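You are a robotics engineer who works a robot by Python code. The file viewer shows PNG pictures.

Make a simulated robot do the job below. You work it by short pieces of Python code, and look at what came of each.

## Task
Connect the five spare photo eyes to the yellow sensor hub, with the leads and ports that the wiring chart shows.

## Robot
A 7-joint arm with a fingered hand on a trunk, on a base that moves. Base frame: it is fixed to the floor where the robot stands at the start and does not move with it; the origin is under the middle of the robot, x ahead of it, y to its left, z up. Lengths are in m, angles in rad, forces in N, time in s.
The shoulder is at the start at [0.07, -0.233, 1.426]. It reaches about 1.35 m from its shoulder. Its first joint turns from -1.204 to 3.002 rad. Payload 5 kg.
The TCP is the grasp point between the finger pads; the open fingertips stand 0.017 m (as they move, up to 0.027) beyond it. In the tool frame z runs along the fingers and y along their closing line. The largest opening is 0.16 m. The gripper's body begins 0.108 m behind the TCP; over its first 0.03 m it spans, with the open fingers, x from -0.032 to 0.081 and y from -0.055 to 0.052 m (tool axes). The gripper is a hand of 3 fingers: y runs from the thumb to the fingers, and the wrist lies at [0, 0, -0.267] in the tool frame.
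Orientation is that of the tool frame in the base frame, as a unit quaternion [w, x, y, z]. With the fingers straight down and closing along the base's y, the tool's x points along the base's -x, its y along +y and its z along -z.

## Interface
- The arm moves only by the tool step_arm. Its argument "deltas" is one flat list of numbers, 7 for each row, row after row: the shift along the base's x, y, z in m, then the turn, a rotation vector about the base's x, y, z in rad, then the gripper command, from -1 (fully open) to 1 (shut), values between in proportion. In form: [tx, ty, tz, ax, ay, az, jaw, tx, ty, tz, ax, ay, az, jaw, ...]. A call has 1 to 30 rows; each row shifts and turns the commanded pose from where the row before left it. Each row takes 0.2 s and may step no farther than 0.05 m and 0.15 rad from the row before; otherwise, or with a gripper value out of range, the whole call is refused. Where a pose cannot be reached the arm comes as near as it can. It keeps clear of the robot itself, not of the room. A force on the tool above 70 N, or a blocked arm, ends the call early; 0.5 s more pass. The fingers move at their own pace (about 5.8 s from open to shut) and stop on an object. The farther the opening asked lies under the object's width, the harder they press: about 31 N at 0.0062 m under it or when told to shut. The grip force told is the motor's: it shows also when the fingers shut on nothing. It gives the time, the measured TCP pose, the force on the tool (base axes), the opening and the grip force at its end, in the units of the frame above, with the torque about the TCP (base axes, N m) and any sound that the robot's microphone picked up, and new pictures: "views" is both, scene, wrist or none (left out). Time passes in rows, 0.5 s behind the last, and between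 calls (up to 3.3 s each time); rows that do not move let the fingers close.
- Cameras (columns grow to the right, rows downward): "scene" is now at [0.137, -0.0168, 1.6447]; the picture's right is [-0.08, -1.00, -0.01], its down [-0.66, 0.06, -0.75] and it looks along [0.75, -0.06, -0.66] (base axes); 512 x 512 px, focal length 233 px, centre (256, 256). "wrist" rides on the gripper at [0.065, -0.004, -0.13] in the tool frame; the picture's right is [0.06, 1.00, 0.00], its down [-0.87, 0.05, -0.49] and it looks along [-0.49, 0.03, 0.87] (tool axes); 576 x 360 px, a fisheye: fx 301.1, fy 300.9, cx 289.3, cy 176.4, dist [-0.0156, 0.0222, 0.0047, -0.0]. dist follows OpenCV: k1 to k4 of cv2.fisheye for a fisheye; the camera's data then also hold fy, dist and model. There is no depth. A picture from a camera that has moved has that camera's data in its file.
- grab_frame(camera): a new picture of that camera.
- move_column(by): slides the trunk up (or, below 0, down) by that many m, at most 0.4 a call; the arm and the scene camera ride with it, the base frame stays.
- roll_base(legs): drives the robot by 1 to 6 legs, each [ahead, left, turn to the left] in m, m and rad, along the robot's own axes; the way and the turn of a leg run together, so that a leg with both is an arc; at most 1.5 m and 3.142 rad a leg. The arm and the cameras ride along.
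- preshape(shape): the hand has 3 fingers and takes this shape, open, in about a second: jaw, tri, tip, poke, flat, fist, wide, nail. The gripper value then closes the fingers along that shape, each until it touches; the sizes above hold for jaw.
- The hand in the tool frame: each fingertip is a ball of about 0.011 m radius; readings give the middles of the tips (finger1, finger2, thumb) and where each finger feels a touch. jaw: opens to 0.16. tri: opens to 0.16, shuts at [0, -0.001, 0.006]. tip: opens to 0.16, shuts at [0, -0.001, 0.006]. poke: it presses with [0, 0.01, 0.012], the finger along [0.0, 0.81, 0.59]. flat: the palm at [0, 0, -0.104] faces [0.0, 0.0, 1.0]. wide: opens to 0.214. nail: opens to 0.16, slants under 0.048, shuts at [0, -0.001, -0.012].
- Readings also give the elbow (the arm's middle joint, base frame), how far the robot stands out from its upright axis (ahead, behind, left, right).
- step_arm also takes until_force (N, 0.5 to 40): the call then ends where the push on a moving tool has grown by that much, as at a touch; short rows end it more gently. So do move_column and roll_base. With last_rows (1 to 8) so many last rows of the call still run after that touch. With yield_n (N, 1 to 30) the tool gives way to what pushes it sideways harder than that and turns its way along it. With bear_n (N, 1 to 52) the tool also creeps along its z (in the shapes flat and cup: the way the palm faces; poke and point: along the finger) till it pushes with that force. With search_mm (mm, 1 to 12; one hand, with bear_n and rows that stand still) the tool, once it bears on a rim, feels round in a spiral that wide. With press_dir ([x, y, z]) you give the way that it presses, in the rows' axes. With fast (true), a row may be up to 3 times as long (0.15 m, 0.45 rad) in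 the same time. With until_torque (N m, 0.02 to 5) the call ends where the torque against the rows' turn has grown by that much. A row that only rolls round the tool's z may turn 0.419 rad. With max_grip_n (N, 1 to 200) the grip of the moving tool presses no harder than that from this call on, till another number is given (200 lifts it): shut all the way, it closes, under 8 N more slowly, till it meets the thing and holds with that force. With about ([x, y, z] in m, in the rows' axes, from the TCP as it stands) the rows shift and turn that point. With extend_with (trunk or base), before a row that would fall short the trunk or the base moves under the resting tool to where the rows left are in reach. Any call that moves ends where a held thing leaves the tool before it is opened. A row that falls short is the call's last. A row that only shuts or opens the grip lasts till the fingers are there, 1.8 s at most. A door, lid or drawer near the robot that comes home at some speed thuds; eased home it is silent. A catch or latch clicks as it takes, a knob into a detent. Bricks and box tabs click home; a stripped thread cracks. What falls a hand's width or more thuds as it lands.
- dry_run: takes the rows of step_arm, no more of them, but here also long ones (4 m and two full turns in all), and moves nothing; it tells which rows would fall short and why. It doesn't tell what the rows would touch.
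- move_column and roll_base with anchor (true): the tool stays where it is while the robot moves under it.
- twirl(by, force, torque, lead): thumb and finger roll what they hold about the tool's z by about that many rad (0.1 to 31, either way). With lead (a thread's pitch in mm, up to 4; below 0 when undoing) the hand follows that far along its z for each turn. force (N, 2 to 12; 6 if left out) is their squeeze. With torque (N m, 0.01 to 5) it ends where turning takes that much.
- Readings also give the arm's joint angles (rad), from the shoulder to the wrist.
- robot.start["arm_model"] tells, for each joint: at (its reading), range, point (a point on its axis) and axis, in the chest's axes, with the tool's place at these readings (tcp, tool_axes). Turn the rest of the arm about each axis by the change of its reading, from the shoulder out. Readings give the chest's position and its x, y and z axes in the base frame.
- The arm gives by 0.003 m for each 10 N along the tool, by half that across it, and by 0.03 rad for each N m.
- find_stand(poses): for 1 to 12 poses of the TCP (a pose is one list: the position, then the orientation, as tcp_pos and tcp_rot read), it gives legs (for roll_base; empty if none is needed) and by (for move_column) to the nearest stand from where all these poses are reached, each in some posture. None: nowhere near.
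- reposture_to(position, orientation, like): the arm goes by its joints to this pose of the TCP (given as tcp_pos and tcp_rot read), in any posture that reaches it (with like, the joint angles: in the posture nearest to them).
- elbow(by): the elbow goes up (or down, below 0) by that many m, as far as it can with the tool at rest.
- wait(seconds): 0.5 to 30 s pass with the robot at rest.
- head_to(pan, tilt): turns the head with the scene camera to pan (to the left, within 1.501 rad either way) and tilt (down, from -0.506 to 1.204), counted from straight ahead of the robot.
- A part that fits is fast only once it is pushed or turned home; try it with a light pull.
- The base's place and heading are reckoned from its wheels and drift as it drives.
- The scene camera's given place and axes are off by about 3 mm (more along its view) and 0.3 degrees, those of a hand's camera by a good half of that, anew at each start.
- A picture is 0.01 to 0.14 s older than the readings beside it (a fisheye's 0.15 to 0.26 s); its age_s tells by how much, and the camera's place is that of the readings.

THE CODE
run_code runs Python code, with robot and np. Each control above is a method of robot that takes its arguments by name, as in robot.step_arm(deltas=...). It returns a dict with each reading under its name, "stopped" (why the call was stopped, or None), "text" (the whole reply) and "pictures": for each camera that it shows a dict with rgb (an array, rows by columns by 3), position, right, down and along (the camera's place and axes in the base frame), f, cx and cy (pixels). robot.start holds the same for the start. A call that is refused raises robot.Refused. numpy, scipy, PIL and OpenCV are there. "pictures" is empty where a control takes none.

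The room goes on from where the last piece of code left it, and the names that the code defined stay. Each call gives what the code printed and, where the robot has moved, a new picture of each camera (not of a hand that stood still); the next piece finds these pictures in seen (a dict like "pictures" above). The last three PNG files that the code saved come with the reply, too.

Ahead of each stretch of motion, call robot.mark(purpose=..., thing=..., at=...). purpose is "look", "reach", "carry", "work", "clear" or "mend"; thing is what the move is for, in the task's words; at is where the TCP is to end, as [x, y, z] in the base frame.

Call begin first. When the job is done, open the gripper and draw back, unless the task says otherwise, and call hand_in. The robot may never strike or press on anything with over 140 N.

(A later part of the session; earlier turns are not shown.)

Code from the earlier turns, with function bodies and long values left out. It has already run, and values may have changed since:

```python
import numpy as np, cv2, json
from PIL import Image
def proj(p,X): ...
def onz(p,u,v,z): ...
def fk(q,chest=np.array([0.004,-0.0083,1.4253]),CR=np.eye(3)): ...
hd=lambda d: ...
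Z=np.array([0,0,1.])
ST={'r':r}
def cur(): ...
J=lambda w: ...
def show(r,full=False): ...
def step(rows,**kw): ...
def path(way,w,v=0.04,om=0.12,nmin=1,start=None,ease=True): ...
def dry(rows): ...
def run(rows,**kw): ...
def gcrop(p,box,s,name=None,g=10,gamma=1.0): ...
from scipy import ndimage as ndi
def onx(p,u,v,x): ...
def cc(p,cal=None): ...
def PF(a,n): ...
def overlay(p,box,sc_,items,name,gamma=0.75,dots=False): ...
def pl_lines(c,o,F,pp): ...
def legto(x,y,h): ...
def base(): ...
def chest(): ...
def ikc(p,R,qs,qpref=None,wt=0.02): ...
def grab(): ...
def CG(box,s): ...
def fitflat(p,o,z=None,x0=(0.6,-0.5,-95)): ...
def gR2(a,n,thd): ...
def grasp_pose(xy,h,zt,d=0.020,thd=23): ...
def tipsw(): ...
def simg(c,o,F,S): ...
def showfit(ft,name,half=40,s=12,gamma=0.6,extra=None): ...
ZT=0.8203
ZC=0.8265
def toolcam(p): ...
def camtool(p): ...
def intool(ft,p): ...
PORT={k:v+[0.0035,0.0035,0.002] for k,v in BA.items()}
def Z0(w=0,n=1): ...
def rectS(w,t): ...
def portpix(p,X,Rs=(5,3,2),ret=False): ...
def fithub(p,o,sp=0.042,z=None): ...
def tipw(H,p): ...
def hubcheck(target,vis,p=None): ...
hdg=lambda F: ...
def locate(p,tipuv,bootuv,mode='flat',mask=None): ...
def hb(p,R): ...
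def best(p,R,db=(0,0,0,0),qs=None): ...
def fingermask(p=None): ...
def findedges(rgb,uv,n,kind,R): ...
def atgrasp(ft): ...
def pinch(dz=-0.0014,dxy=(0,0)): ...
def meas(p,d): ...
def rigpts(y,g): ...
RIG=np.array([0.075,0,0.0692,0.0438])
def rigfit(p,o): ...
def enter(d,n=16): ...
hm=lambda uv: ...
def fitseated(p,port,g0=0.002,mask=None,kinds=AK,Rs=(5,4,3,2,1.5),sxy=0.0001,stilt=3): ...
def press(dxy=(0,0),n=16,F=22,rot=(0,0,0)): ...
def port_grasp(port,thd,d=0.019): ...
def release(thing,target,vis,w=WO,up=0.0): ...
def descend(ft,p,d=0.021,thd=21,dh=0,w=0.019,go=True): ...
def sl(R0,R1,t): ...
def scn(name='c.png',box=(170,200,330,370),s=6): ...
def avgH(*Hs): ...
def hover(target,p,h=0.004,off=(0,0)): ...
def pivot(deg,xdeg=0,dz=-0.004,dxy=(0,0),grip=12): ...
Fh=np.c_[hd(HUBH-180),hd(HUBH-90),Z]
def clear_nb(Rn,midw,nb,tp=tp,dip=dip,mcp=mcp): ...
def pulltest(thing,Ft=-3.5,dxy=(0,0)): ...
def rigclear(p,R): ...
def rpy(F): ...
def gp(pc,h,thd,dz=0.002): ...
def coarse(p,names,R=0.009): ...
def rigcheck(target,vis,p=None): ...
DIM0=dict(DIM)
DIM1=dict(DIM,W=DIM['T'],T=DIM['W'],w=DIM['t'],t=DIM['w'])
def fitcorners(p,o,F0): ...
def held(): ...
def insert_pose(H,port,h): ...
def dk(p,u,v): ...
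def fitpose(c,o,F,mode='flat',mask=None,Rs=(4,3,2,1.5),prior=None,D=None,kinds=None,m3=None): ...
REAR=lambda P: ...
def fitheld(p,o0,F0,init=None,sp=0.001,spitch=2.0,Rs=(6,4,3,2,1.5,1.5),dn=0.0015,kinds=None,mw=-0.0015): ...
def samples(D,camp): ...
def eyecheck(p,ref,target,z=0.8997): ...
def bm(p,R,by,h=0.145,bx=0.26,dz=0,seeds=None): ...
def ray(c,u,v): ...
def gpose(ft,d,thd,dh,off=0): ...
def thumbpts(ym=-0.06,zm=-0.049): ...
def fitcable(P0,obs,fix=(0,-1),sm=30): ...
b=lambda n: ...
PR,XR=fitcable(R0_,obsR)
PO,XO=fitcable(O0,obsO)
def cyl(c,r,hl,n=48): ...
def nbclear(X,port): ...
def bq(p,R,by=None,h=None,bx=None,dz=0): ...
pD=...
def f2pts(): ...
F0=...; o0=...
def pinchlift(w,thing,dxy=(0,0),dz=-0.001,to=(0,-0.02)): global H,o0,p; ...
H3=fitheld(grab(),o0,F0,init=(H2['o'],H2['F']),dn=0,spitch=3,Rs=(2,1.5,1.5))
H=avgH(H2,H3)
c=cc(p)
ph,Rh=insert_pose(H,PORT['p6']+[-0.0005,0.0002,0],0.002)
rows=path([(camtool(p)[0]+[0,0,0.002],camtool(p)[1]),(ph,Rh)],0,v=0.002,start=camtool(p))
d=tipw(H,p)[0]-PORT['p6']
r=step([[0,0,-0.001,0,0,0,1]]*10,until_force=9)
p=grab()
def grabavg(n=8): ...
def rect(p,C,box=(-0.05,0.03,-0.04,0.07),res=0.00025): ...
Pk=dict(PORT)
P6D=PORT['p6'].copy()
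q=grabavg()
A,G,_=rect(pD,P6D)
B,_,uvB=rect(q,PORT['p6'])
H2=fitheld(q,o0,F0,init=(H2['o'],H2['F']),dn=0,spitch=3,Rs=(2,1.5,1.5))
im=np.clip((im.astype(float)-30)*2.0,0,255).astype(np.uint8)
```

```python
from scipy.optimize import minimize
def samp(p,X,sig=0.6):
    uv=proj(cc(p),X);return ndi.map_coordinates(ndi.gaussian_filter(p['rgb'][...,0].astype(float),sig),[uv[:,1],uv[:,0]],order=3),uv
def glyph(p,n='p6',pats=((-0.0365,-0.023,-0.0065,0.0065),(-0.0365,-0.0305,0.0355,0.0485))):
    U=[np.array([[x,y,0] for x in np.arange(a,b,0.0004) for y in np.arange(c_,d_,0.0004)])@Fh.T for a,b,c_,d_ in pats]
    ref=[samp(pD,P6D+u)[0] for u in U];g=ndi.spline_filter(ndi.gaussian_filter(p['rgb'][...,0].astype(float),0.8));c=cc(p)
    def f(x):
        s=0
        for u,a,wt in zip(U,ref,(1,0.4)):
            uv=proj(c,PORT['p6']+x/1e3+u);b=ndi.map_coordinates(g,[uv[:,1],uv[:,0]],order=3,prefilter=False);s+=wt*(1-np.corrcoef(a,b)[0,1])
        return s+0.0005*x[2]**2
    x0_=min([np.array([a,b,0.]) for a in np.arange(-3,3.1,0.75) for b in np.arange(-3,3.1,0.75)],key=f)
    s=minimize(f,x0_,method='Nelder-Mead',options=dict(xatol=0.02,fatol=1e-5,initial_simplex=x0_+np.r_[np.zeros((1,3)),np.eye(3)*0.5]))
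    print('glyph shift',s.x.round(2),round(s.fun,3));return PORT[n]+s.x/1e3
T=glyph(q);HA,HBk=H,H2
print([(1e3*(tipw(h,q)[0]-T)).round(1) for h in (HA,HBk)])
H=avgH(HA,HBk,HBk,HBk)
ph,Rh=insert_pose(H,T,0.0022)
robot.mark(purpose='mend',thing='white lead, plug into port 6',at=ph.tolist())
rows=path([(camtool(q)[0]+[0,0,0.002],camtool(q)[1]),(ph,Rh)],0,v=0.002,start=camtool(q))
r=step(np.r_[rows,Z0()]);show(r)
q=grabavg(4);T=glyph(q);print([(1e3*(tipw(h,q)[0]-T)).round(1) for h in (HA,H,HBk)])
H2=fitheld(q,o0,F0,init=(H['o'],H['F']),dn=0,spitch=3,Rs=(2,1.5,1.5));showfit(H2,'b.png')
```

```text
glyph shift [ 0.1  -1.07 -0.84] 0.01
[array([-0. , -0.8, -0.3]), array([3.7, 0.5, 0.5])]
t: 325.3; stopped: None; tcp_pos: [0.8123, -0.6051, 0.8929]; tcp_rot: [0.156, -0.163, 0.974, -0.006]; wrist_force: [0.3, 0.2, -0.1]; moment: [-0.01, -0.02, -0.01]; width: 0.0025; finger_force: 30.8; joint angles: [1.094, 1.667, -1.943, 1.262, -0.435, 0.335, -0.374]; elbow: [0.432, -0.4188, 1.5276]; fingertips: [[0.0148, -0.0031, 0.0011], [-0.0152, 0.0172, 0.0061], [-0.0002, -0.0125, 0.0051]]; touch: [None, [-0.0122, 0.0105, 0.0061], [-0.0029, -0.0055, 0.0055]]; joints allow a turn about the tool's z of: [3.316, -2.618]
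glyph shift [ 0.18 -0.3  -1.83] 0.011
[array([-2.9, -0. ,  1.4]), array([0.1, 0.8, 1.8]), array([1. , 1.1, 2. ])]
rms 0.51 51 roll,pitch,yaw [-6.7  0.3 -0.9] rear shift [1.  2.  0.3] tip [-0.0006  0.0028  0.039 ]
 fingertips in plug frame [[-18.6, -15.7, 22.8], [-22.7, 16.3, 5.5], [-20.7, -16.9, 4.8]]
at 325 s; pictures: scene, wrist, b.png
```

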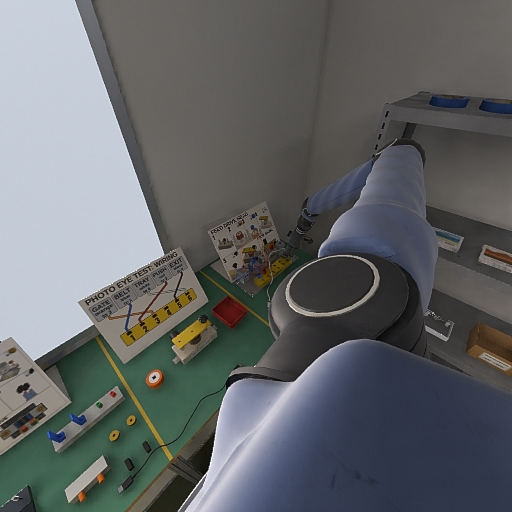

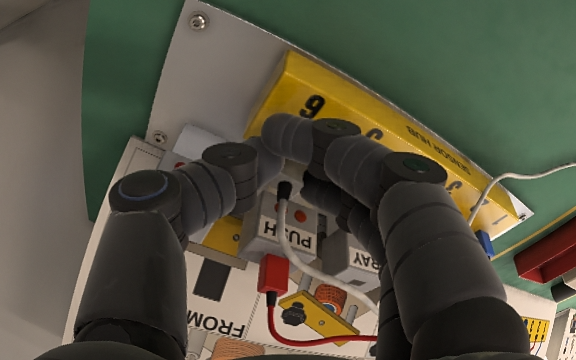

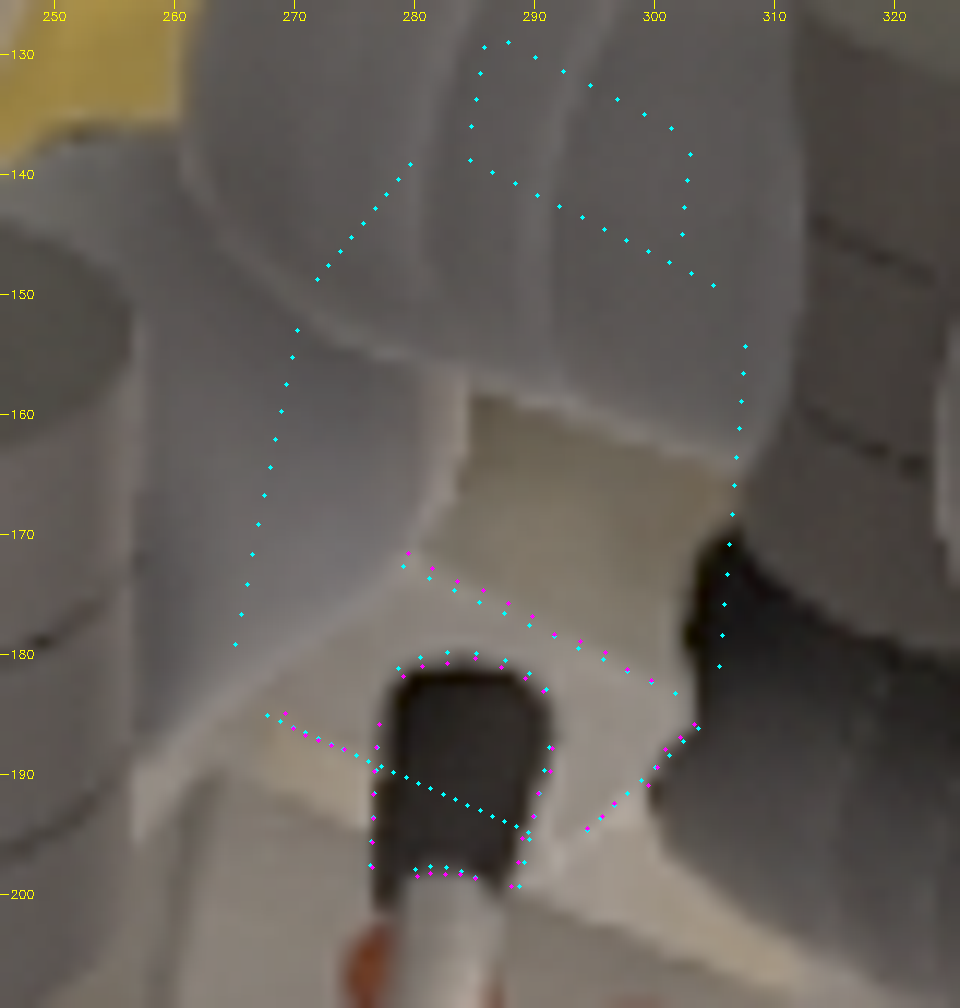

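```python
robot.mark(purpose='work',thing='white lead, plug into port 6',at=insert_pose(H,T,-0.012)[0].tolist())
r=step([[0.0003,-0.0008,-0.0005,0,0,0,1]]+[[0,0,-0.001,0,0,0,1]]*12,until_force=7);show(r)
q=grabavg(4);T=glyph(q);print([(1e3*(tipw(h,q)[0]-T)).round(1) for h in (HA,H,HBk)])
H2=fitheld(q,o0,F0,init=(H['o'],H['F']),dn=0,spitch=3,Rs=(3,2,1.5,1.5));showfit(H2,'b.png')
```

```text
t: 327.0; stopped: stopped in row 6: the force on the tool changed by as much as was asked; the commanded pose now lies on the row's line, as far along as the tool got; tcp_pos: [0.8134, -0.6076, 0.8941]; tcp_rot: [0.156, -0.164, 0.974, -0.005]; wrist_force: [0.3, -0.5, 1.2]; moment: [-0.01, 0.02, -0.01]; width: 0.0027; finger_force: 30.7; joint angles: [1.091, 1.665, -1.943, 1.257, -0.433, 0.34, -0.374]; elbow: [0.43, -0.4209, 1.529]; fingertips: [[0.0148, -0.0031, 0.0011], [-0.0152, 0.0172, 0.0061], [-0.0002, -0.0125, 0.0051]]; touch: [None, [-0.0122, 0.0108, 0.006], [-0.0024, -0.0065, 0.005]]; joints allow a turn about the tool's z of: [3.316, -2.618]; stopped in row 6: the force on the tool changed by as much as was asked; the commanded pose now lies on the row's line, as far along as the tool got
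glyph shift [-1.42 -0.19 -0.77] 0.014
[array([-2.5, -0.3,  0.1]), array([0.5, 0.5, 0.5]), array([1.4, 0.8, 0.7])]
rms 0.54 53 roll,pitch,yaw [-6.4  0.7 -0. ] rear shift [0.9 2.  0.4] tip [-0.001   0.0033  0.039 ]
 fingertips in plug frame [[-18.9, -15.7, 22.8], [-22.4, 16.2, 5.3], [-20.9, -17.0, 4.8]]
at 327 s; pictures: scene, wrist, b.png
```

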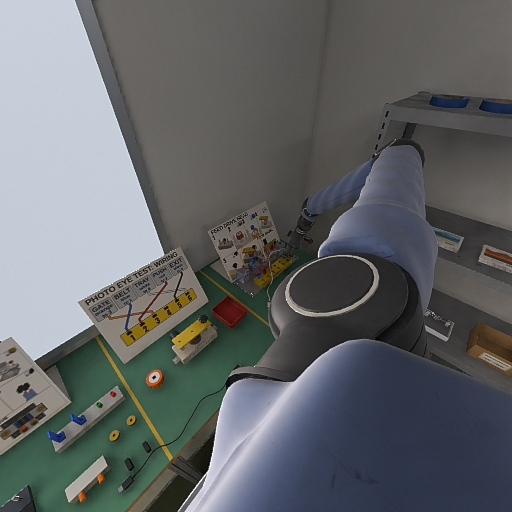

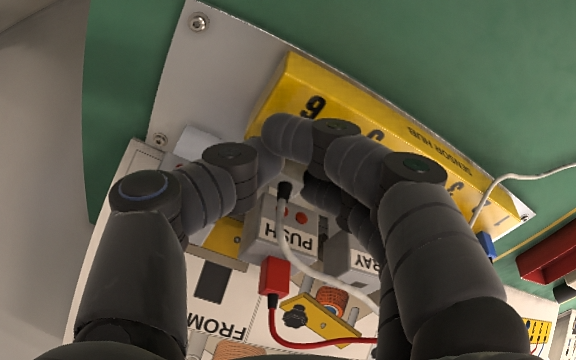

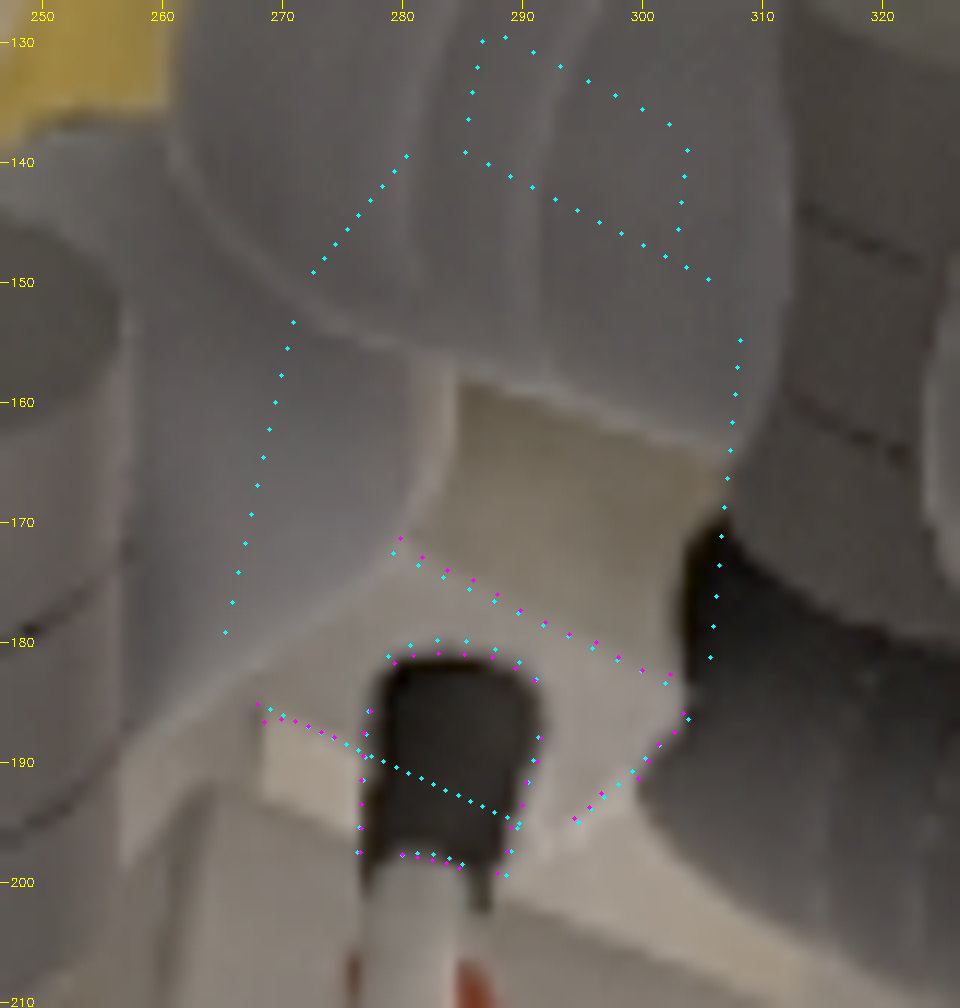

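```python
r=step(Z0(0,3),bear_n=7,search_mm=4,press_dir=[0,0,-1]);print(r['text'])
q=grabavg(4);T=glyph(q);print([(1e3*(tipw(h,q)[0]-T)).round(1) for h in (HA,H,HBk)])
H2=fitheld(q,o0,F0,init=(H['o'],H['F']),dn=0,spitch=3,Rs=(4,3,2,1.5,1.5));showfit(H2,'b.png')
```

```text
t: 334.1
tcp_pos: [0.813, -0.6083, 0.8797]
tcp_rot: [0.168, -0.168, 0.971, -0.012]
wrist_force: [-0.1, 0.0, 3.4]
mean force: [0.34, -0.43, 3.27]
moment: [-0.02, -0.01, 0.04]
width: 0.0029
finger_force: 30.8
shape: tip
fingertips: [[0.0154, -0.0038, 0.0014], [-0.0152, 0.0172, 0.0061], [-0.0002, -0.0125, 0.0051]]
touch: [-, [-0.0122, 0.0116, 0.0063], [-0.0012, -0.0067, 0.0044]]
joint angles: [1.056, 1.653, -1.96, 1.251, -0.349, 0.333, -0.351]
elbow: [0.4378, -0.4219, 1.5263]
joints allow a turn about the tool's z of: [3.316, -2.618]
the tool went since the first touch: [0.0004, -0.0027, -0.0129]
trunk travel left (down, up): [-0.922, 0.018]
robot x, y, heading: [0.2578, 0.3583, 0.161]
stands out: [0.424, 0.28, 0.28, 1.111]
chest position: [0.2623, 0.3446, 1.5302]
chest axes: [[0.9874, 0.1582, -0.0012], [-0.1582, 0.9874, 0.0073], [0.0023, -0.007, 1.0]]
head pan, tilt: [-1.1, 0.721]
heard: snap
stopped in row 3: it sank and bears again, or is held from two sides; the commanded pose is now the measured one
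glyph shift [ 2.33  1.83 -5.02] 0.449
[array([-4.1, -4.4, -8.5]), array([-1.2, -3.5, -8. ]), array([-0.2, -3.3, -7.8])]
rms 0.44 53 roll,pitch,yaw [-6.2  2.9  2.2] rear shift [0.3 2.7 0.8] tip [-0.0029  0.0048  0.0388]
 fingertips in plug frame [[-19.4, -17.4, 22.7], [-21.4, 15.4, 4.9], [-21.2, -17.9, 4.6]]
at 334 s; pictures: scene, wrist, b.png
```

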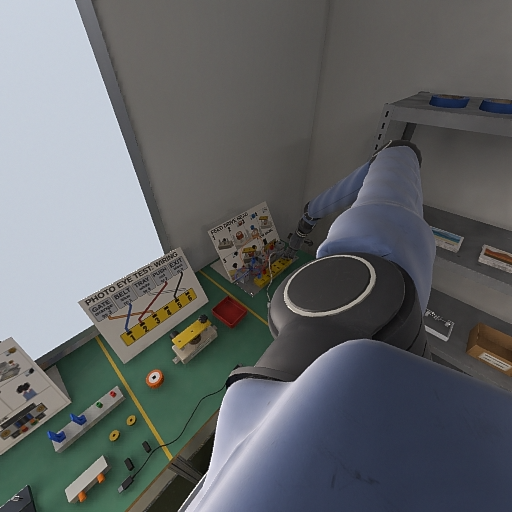

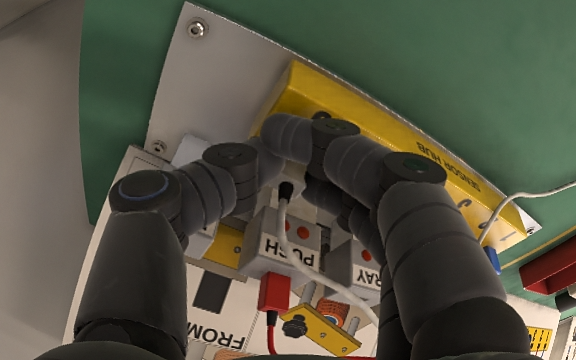

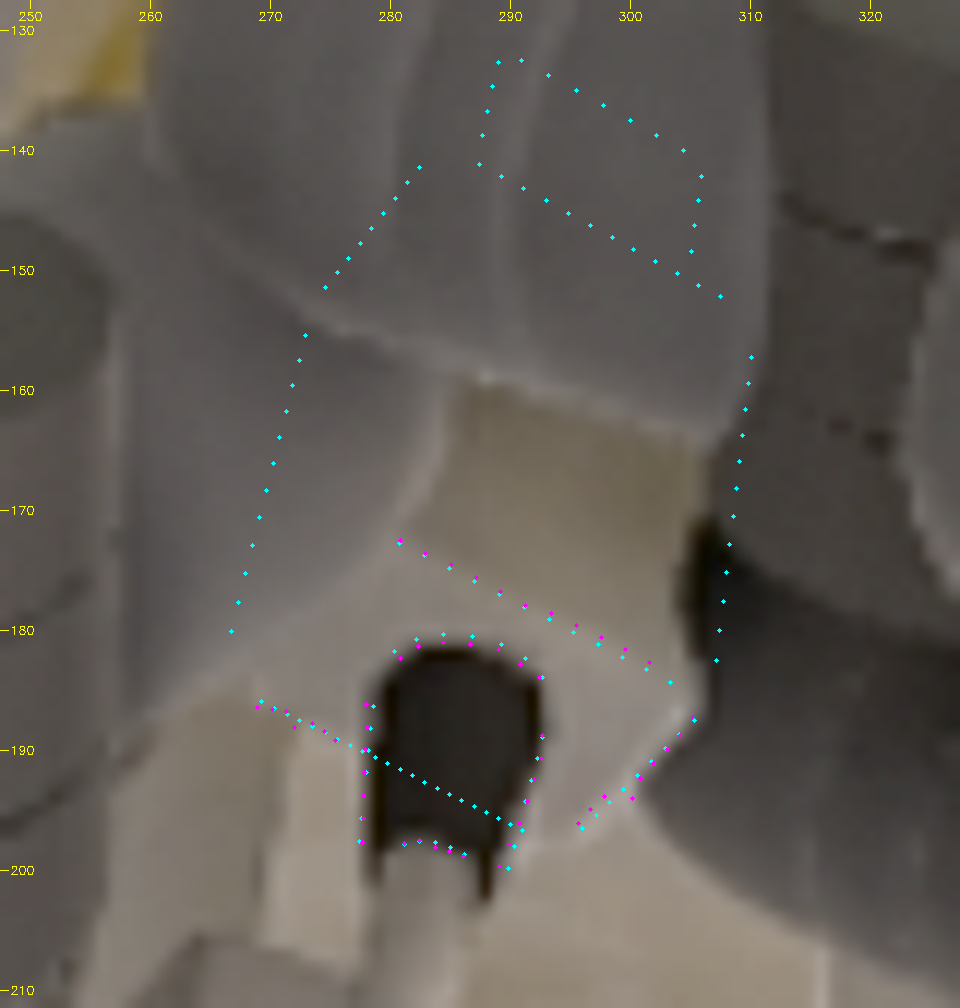

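```python
r=press((0,0),n=8,F=12)
ok=pulltest('white lead, plug in port 6');print(ok)
if ok:
    robot.mark(purpose='clear',thing='white lead, plug in port 6',at=(cur()[0]+[-0.05,0.0,0.03]).tolist())
    j=J(0.022)
    r=step([[0,0,0,0,0,0,j]]);show(r)
    r=step([[-0.004,0,0.003,0,0,0,j],[-0.01,0,0.006,0,0,0,j],[-0.016,0,0.01,0,0,0,j],[-0.016,0,0.01,0,0,0,j],[-0.008,0,0.006,0,0,0,j],[0,0,0,0,0,0,j]]);show(r)
    p=grab();gcrop(p,(0,0,576,360),2,'a.png',g=50,gamma=0.7);sC=scn('c.png',box=(190,200,330,350),s=6)
```

```text
t: 336.1; stopped: stopped in row 7: the force on the tool changed by as much as was asked; the commanded pose now lies on the row's line, as far along as the tool got; tcp_pos: [0.8135, -0.6085, 0.8795]; tcp_rot: [0.169, -0.169, 0.971, -0.013]; wrist_force: [0.0, -0.9, 4.1]; moment: [0.02, 0.03, -0.03]; width: 0.003; finger_force: 30.5; joint angles: [1.051, 1.651, -1.96, 1.251, -0.339, 0.337, -0.347]; elbow: [0.4378, -0.4219, 1.5263]; fingertips: [[0.0154, -0.0038, 0.0014], [-0.0152, 0.0172, 0.0061], [0.0004, -0.0135, 0.0039]]; touch: [None, [-0.0114, 0.0113, 0.0052], [-0.0018, -0.0061, 0.0044]]; joints allow a turn about the tool's z of: [3.316, -2.618]; stopped in row 7: the force on the tool changed by as much as was asked; the commanded pose now lies on the row's line, as far along as the tool got
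[1.0, 0.9, -5.8] 0.0007 None
True
t: 338.9; stopped: None; tcp_pos: [0.8141, -0.6087, 0.8818]; tcp_rot: [0.169, -0.169, 0.971, -0.013]; wrist_force: [0.2, -1.4, 2.7]; moment: [-0.02, 0.02, -0.04]; width: 0.0232; finger_force: 0.0; joint angles: [1.051, 1.655, -1.953, 1.255, -0.347, 0.333, -0.351]; elbow: [0.437, -0.4221, 1.527]; mean force: [0.01, 0.14, -0.25]; fingertips: [[0.015, 0.0187, 0.0047], [-0.0152, 0.0215, 0.006], [0.0001, -0.0229, 0.0056]]; touch: [[0.0207, 0.017, 0.017], None, None]; joints allow a turn about the tool's z of: [3.316, -2.618]
t: 340.5; stopped: None; tcp_pos: [0.759, -0.6083, 0.919]; tcp_rot: [0.168, -0.168, 0.971, -0.013]; wrist_force: [-0.2, -0.3, 1.1]; moment: [-0.01, 0.0, 0.02]; width: 0.0235; finger_force: 0.1; joint angles: [1.026, 1.775, -1.908, 1.375, -0.37, 0.312, -0.391]; elbow: [0.3773, -0.424, 1.5634]; fingertips: [[0.0148, 0.0221, 0.0072], [-0.0152, 0.0215, 0.006], [0.0001, -0.0229, 0.0056]]; joints allow a turn about the tool's z of: [4.189, -2.793]
at 340 s; pictures: scene, wrist, a.png, c.png
```

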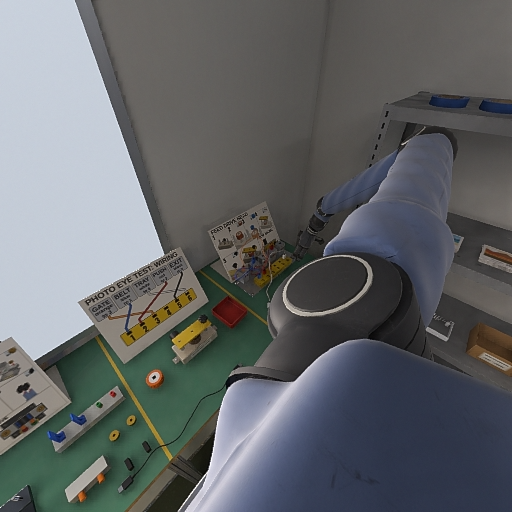

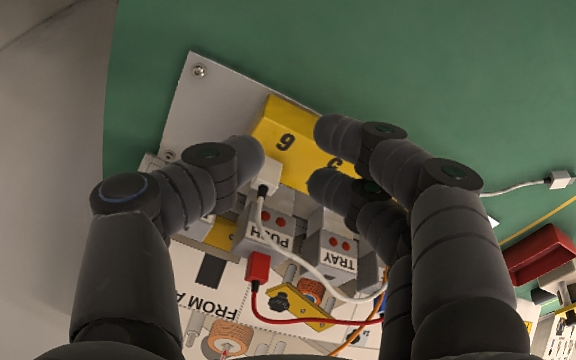

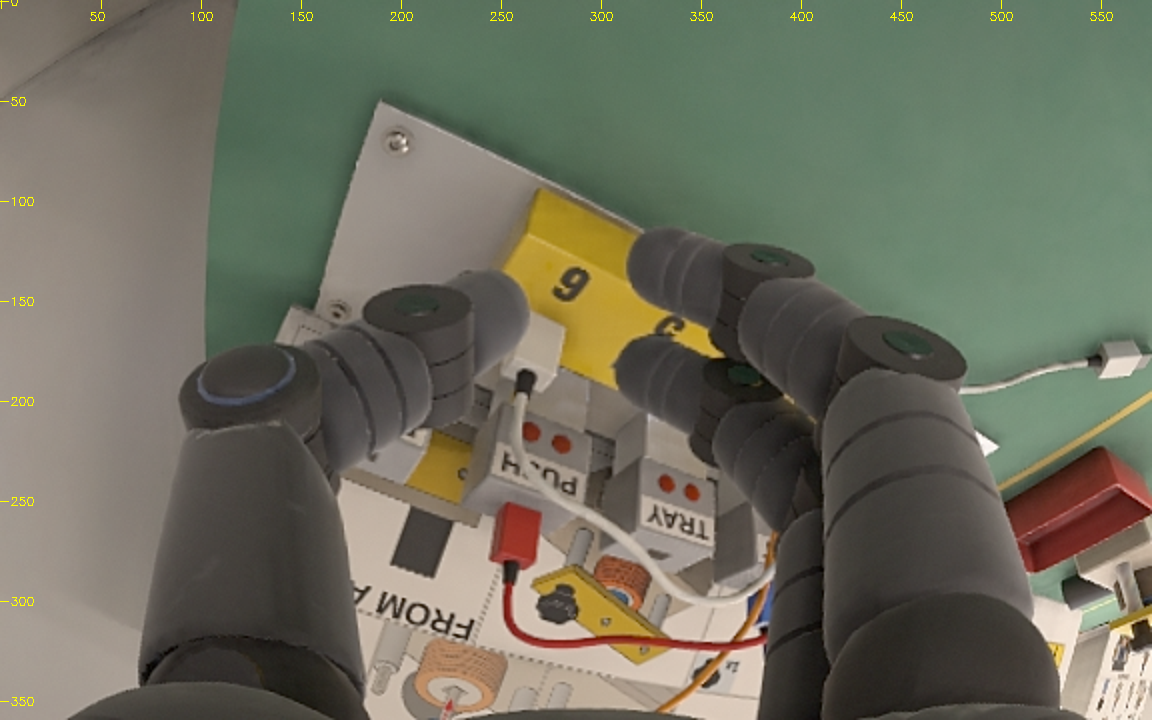

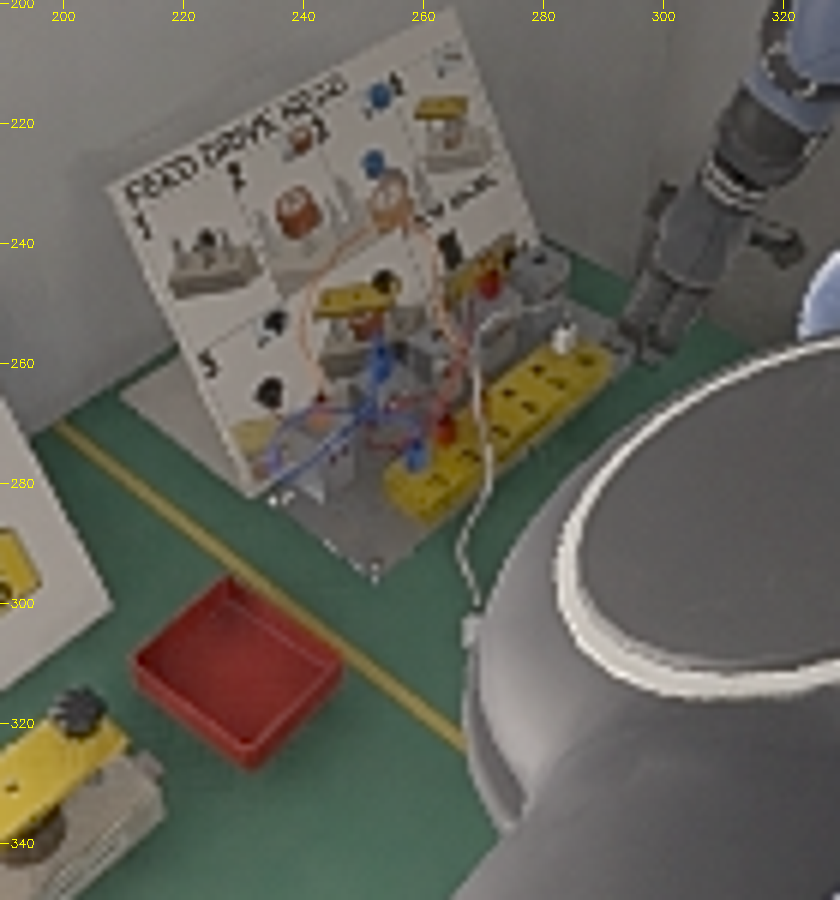

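```python
q=grabavg(4);pH=q
T=glyph(q,pats=((-0.0365,-0.016,-0.0065,0.0065),(-0.028,-0.018,0.0355,0.046)));f=fitseated(q,T,0,stilt=2,mask=fingermask(),Rs=(3,2,1.5));showfit(f,'b.png')
gcrop(q,(516,150,576,210),14,'a.png',gamma=0.8)
c=cc(q);print([onz(c,u,v,z).round(4) for u,v,z in ((574,179,ZC),(544,181,ZC))])
for D_,z in ((DIM0,ZC),(DIM1,ZT+0.009)):
    o_=onz(c,569,179,z);b_=onz(c,544,181,z);h=np.degrees(np.arctan2(*(o_-b_)[1::-1]))
    f=fitpose(c,o_,PF(hd(h),Z),'flat',D=D_,mask=lambda uv:uv[:,0]<572);print(f['o'],hdg(f['F']),f['rms'])
```

```text
glyph shift [ 0.5  -1.63 -2.04] 0.064
gap mm 0.7 pinch off xy [-0.3 -0.5] roll,pitch,yaw [-0.6  0.4  1.9] rms 0.22 74
[array([ 0.7047, -0.2812,  0.8265]), array([ 0.7311, -0.3216,  0.8265])]
[ 0.7116 -0.2949  0.8265] 124.08811457674885 0.27
[ 0.7098 -0.2961  0.8293] 121.36723357695344 0.58
at 340 s; pictures: b.png, a.png
```

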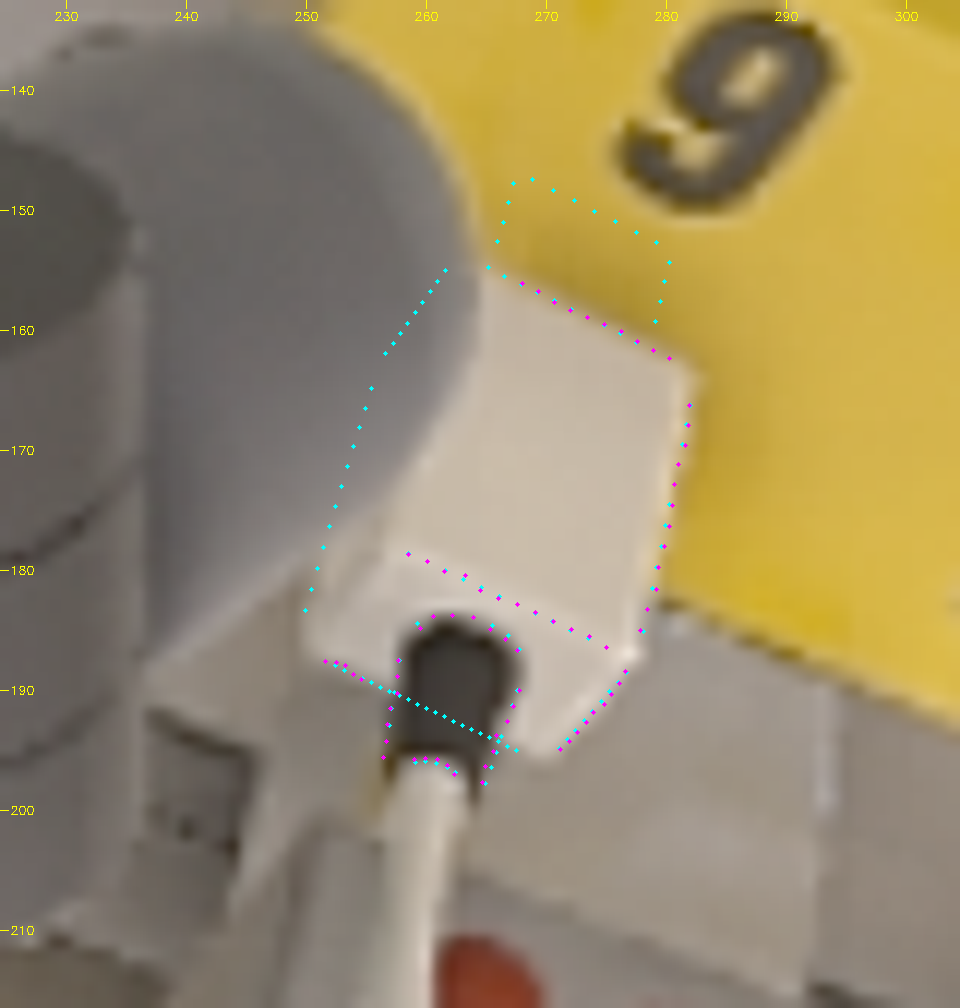

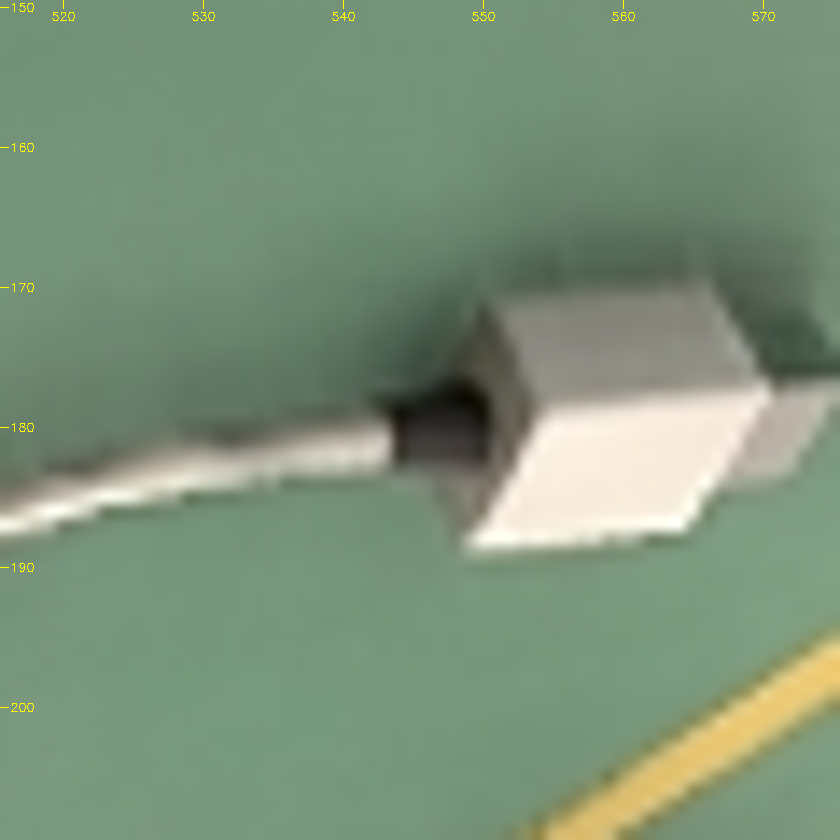

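```python
o_=onz(c,569,179,ZC);ft=fitpose(c,o_,PF(hd(124),Z),'flat',mask=lambda uv:uv[:,0]<572)
x0,y0,h0=ST['r']['robot x, y, heading'];USED=[1,2,3,6]
def armclear(pg,Rg,names,cabs):
    b_=bq(pg,Rg);ch,CR=chest();Jt=np.array(fk(b_[0],ch,CR)[2])[4:]
    Jt=np.r_[Jt,[pg+Rg@[0,0,-0.17]]];rad=np.array([0.05,0.05,0.045,0.045])
    pl=np.array([PORT[n]+[0,0,0.034] for n in names])
    return b_[2],(1e3*(np.linalg.norm(Jt[:,None]-pl,axis=2).min(1)-rad)).round(),[(1e3*(np.linalg.norm(Jt[:,None]-X,axis=2).min(1)-rad)).min().round() for X in cabs]
for th in (26,31,36):
  for dh in (0,-8,-15):
    pg,Rg=gpose(ft,0.019,th,dh);rc=rigclear(pg,Rg);k=min(rc,key=rc.get)
    print(th,dh,k,rc[k],armclear(pg,Rg,('p1','p2','p3','p6','BELT','PUSH'),(XR,XO)))
```

```text
26 0 f2MCP 14 (0.23, array([88., 32.,  5.,  3.]), [np.float64(-28.0), np.float64(-11.0)])
26 -8 f2MCP 17 (0.32, array([103.,  45.,  23.,  20.]), [np.float64(8.0), np.float64(9.0)])
26 -15 palmB 20 (0.39, array([121.,  47.,  37.,  35.]), [np.float64(34.0), np.float64(28.0)])
31 0 palmB 22 (0.12, array([89., 42., 20., 14.]), [np.float64(-19.0), np.float64(-5.0)])
31 -8 f2MCP 26 (0.15, array([82., 55., 34., 30.]), [np.float64(10.0), np.float64(22.0)])
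31 -15 f2PIP 27 (0.37, array([109.,  68.,  46.,  43.]), [np.float64(31.0), np.float64(36.0)])
36 0 palmB 27 (0.2, array([85., 64., 42., 26.]), [np.float64(-3.0), np.float64(11.0)])
36 -8 palmB 30 (0.34, array([110.,  74.,  51.,  39.]), [np.float64(20.0), np.float64(37.0)])
36 -15 f2PIP 32 (0.41, array([132.,  81.,  59.,  53.]), [np.float64(34.0), np.float64(48.0)])
at 340 s; pictures: none, as the robot has not moved
```

```python
p0,R0=cur();pg,Rg=gpose(ft,0.019,27,-12)
rows=path([(np.array([0.715,-0.53,0.94]),sl(R0,Rg,0.25)),(np.array([0.705,-0.39,0.93]),sl(R0,Rg,0.7)),(pg+[0,0,0.042],Rg)],0.022,v=0.022,om=0.09)
t=dry(rows);print(t)
if 'every row' in t:
    robot.mark(purpose='reach',thing='white lead, plug for the TRAY eye',at=pg.tolist())
    r=run(np.r_[rows,Z0(0.022)]);show(r)
    p=grab();gcrop(p,(200,100,400,280),5,'a.png',g=20,gamma=0.9);sC=scn('c.png',box=(190,200,330,350),s=6)
```

```text
every row is in reach
fingertips at the last pose, as now bent (base frame): [[0.729, -0.294, 0.898], [0.744, -0.303, 0.874], [0.701, -0.321, 0.872]]
t: 345.1; stopped: None; tcp_pos: [0.7208, -0.3152, 0.881]; tcp_rot: [-0.368, 0.342, 0.779, 0.376]; wrist_force: [1.1, -0.3, 0.1]; moment: [-0.01, 0.02, 0.0]; width: 0.0235; finger_force: 0.0; joint angles: [1.147, 1.108, -2.522, 0.869, -1.286, 1.627, 0.19]; elbow: [0.6722, -0.3113, 1.3921]; fingertips: [[0.0148, 0.0221, 0.0072], [-0.0152, 0.0215, 0.006], [0.0001, -0.0229, 0.0056]]; joints allow a turn about the tool's z of: [2.793, -3.84]
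at 345 s; pictures: scene, wrist, a.png, c.png
```

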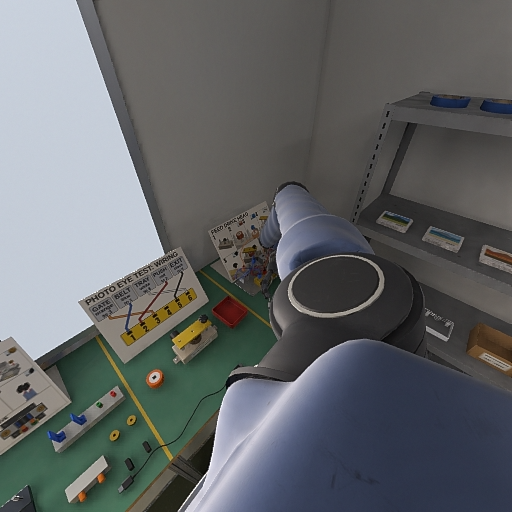

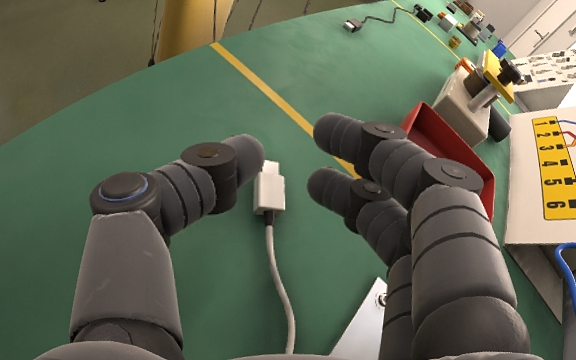

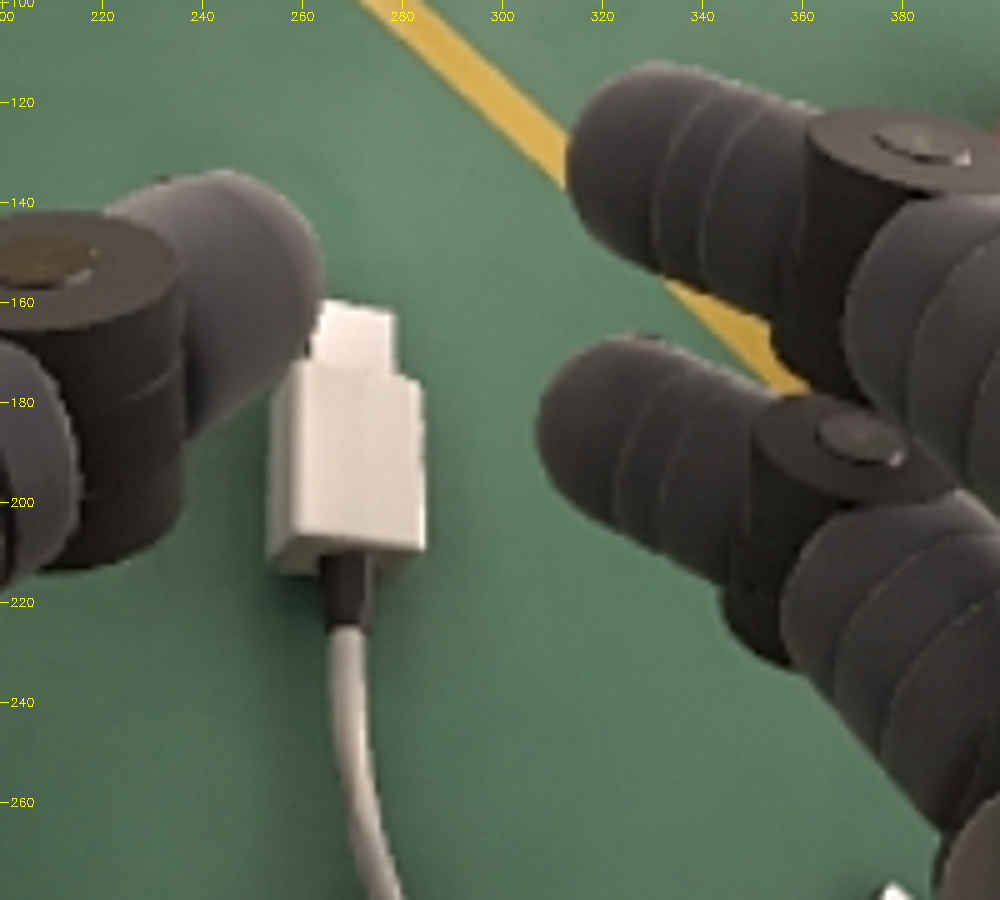

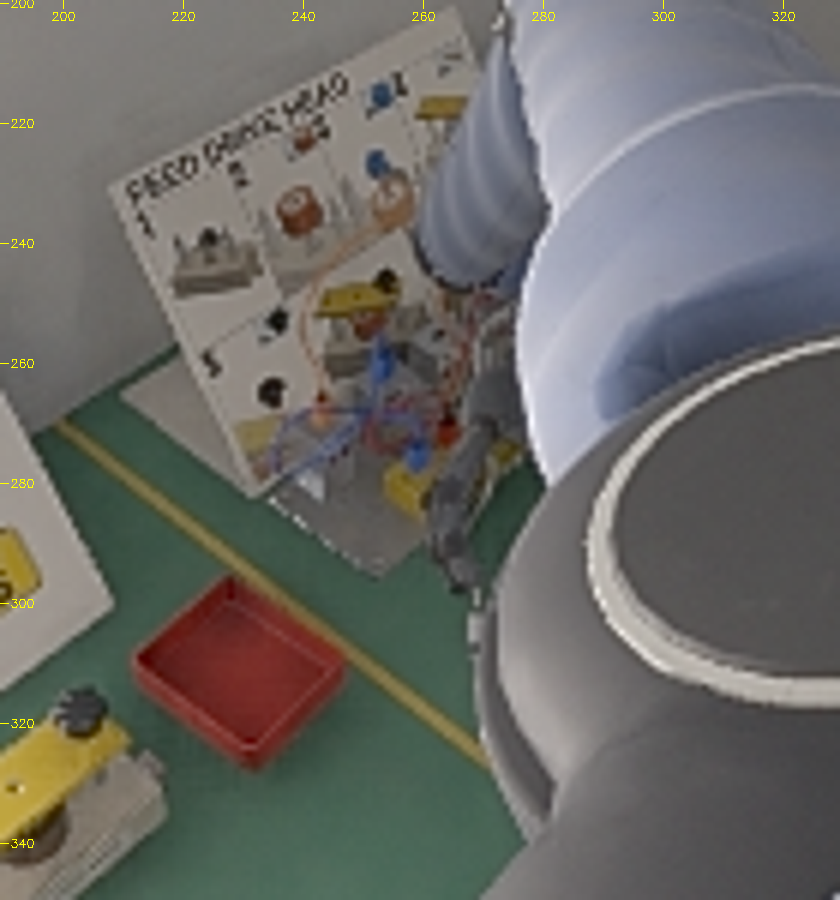

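```python
ft=locate(p,(271,160),(268.5,224),mask=fingermask())
ft['o']=onz(cc(p),*proj(cc(p),ft['o']),0.8258)
r=descend(ft,p,d=0.0185,thd=27,dh=-10,w=0.022)
if r: w,ft,o0,F0=atgrasp(ft)
```

```text
len 0.0473 [ 0.7143 -0.2862  0.8265] 125.6 0.43 | free z [ 0.7143 -0.2855  0.8253] 125.6 0.41
t: 348.6; stopped: stopped in row 15: the force on the tool changed by as much as was asked; the commanded pose now lies on the row's line, as far along as the tool got; tcp_pos: [0.7247, -0.3051, 0.8432]; tcp_rot: [-0.379, 0.323, 0.786, 0.367]; wrist_force: [0.7, 0.2, 2.7]; moment: [-0.02, 0.07, 0.03]; width: 0.021; finger_force: 0.1; joint angles: [1.08, 1.072, -2.48, 0.838, -1.093, 1.604, 0.356]; elbow: [0.6791, -0.3, 1.3712]; fingertips: [[0.0148, 0.0221, 0.0072], [-0.0152, 0.0215, 0.006], [0.0001, -0.0229, 0.0056]]; touch: [None, None, [-0.006, -0.0252, 0.0193]]; joints allow a turn about the tool's z of: [2.793, -4.014]; stopped in row 15: the force on the tool changed by as much as was asked; the commanded pose now lies on the row's line, as far along as the tool got
[ 0.7139 -0.286   0.8247] 126.1 0.42 tips in plug frame [[-8.3, 15.3, 33.9], [-23.8, 22.7, 9.2], [-14.9, -23.4, 7.5]]
at 349 s; pictures: scene, wrist, a.png
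```

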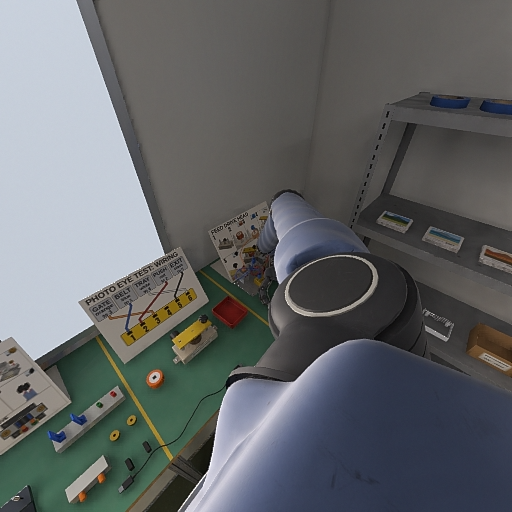

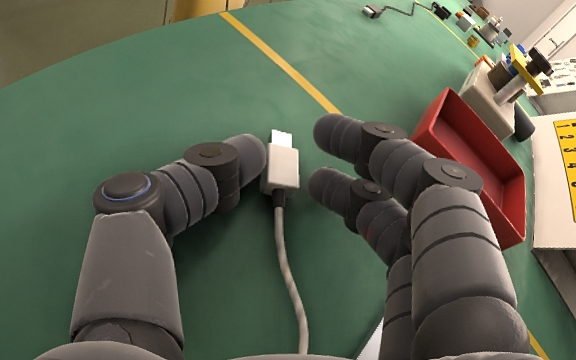

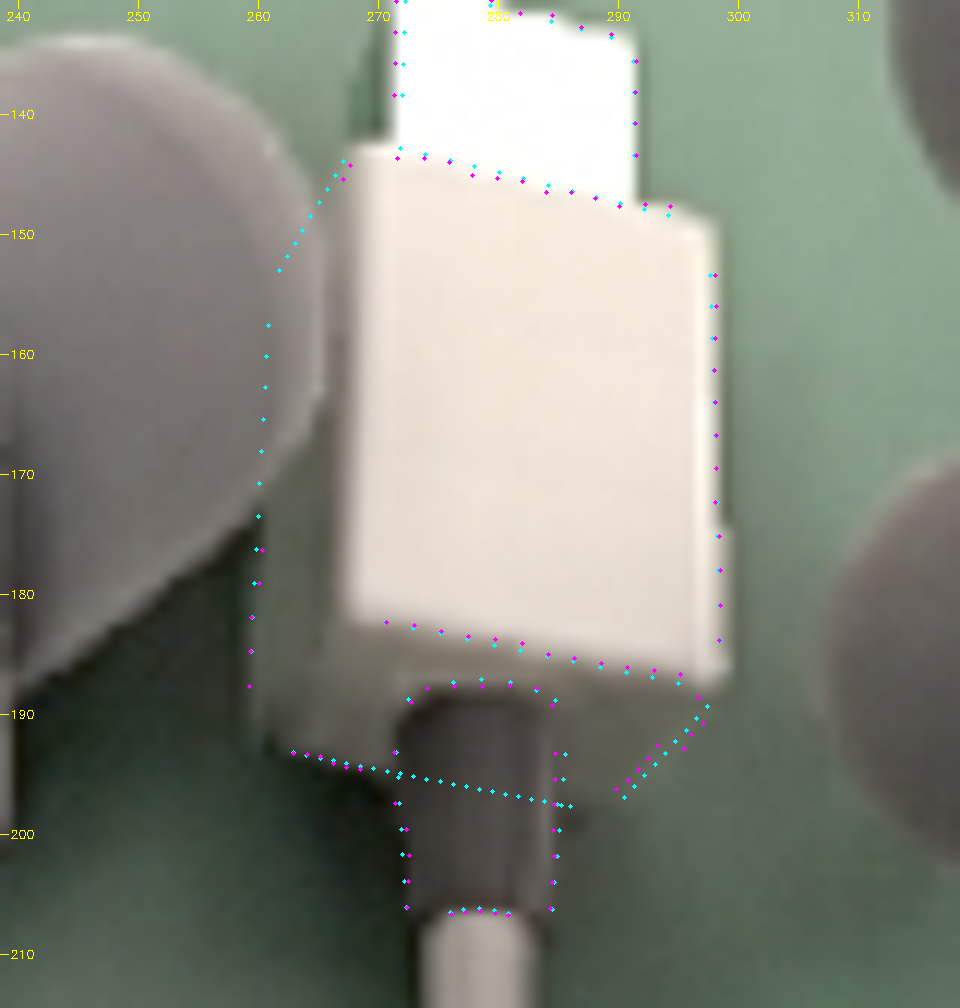

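```python
pinchlift(w,'white lead, plug for the TRAY eye',to=(-0.004,-0.008));pW0=grabavg(4)
```

```text
[0.7, -0.8, 0.8] 18.0 [[0.0158, 0.0057, 0.0018], [-0.015, 0.0189, 0.0058], [-0.0004, -0.0127, 0.0016]]
t: 350.4; stopped: None; tcp_pos: [0.7239, -0.3051, 0.8415]; tcp_rot: [-0.379, 0.322, 0.786, 0.368]; wrist_force: [0.2, 0.4, 2.2]; moment: [0.0, -0.04, 0.01]; width: 0.009; finger_force: 31.0; joint angles: [1.075, 1.072, -2.477, 0.834, -1.089, 1.604, 0.356]; elbow: [0.677, -0.3042, 1.37]; mean force: [-0.52, 0.32, 2.21]; fingertips: [[0.0157, -0.0001, -0.0002], [-0.015, 0.0189, 0.0058], [0.0003, -0.0112, 0.0013]]; touch: [None, [-0.0137, 0.0117, 0.0051], [-0.0031, -0.0035, 0.0045]]; joints allow a turn about the tool's z of: [2.793, -4.014]
[-0.0009 -0.0005 -0.0003]
t: 352.2; stopped: None; tcp_pos: [0.72, -0.3134, 0.8791]; tcp_rot: [-0.374, 0.323, 0.789, 0.366]; wrist_force: [-0.3, 0.0, -0.3]; moment: [0.02, 0.01, -0.01]; width: 0.009; finger_force: 31.3; joint angles: [1.241, 1.166, -2.552, 0.983, -0.99, 1.518, 0.492]; elbow: [0.6605, -0.3277, 1.4255]; fingertips: [[0.0157, -0.0001, -0.0002], [-0.015, 0.0189, 0.0058], [0.0002, -0.011, 0.0023]]; touch: [None, [-0.0131, 0.0113, 0.0055], [-0.0018, -0.0037, 0.0047]]; joints allow a turn about the tool's z of: [0.0, 0.0]
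rms 0.52 53 roll,pitch,yaw [-5.1 -0.7  1.6] rear shift [0.3 3.4 1.4] tip [0.0008 0.0015 0.0373]
 fingertips in plug frame [[-13.7, -14.5, 27.6], [-23.4, 15.0, 8.2], [-18.8, -18.4, 9.6]]
at 352 s; pictures: scene, wrist, a.png
```

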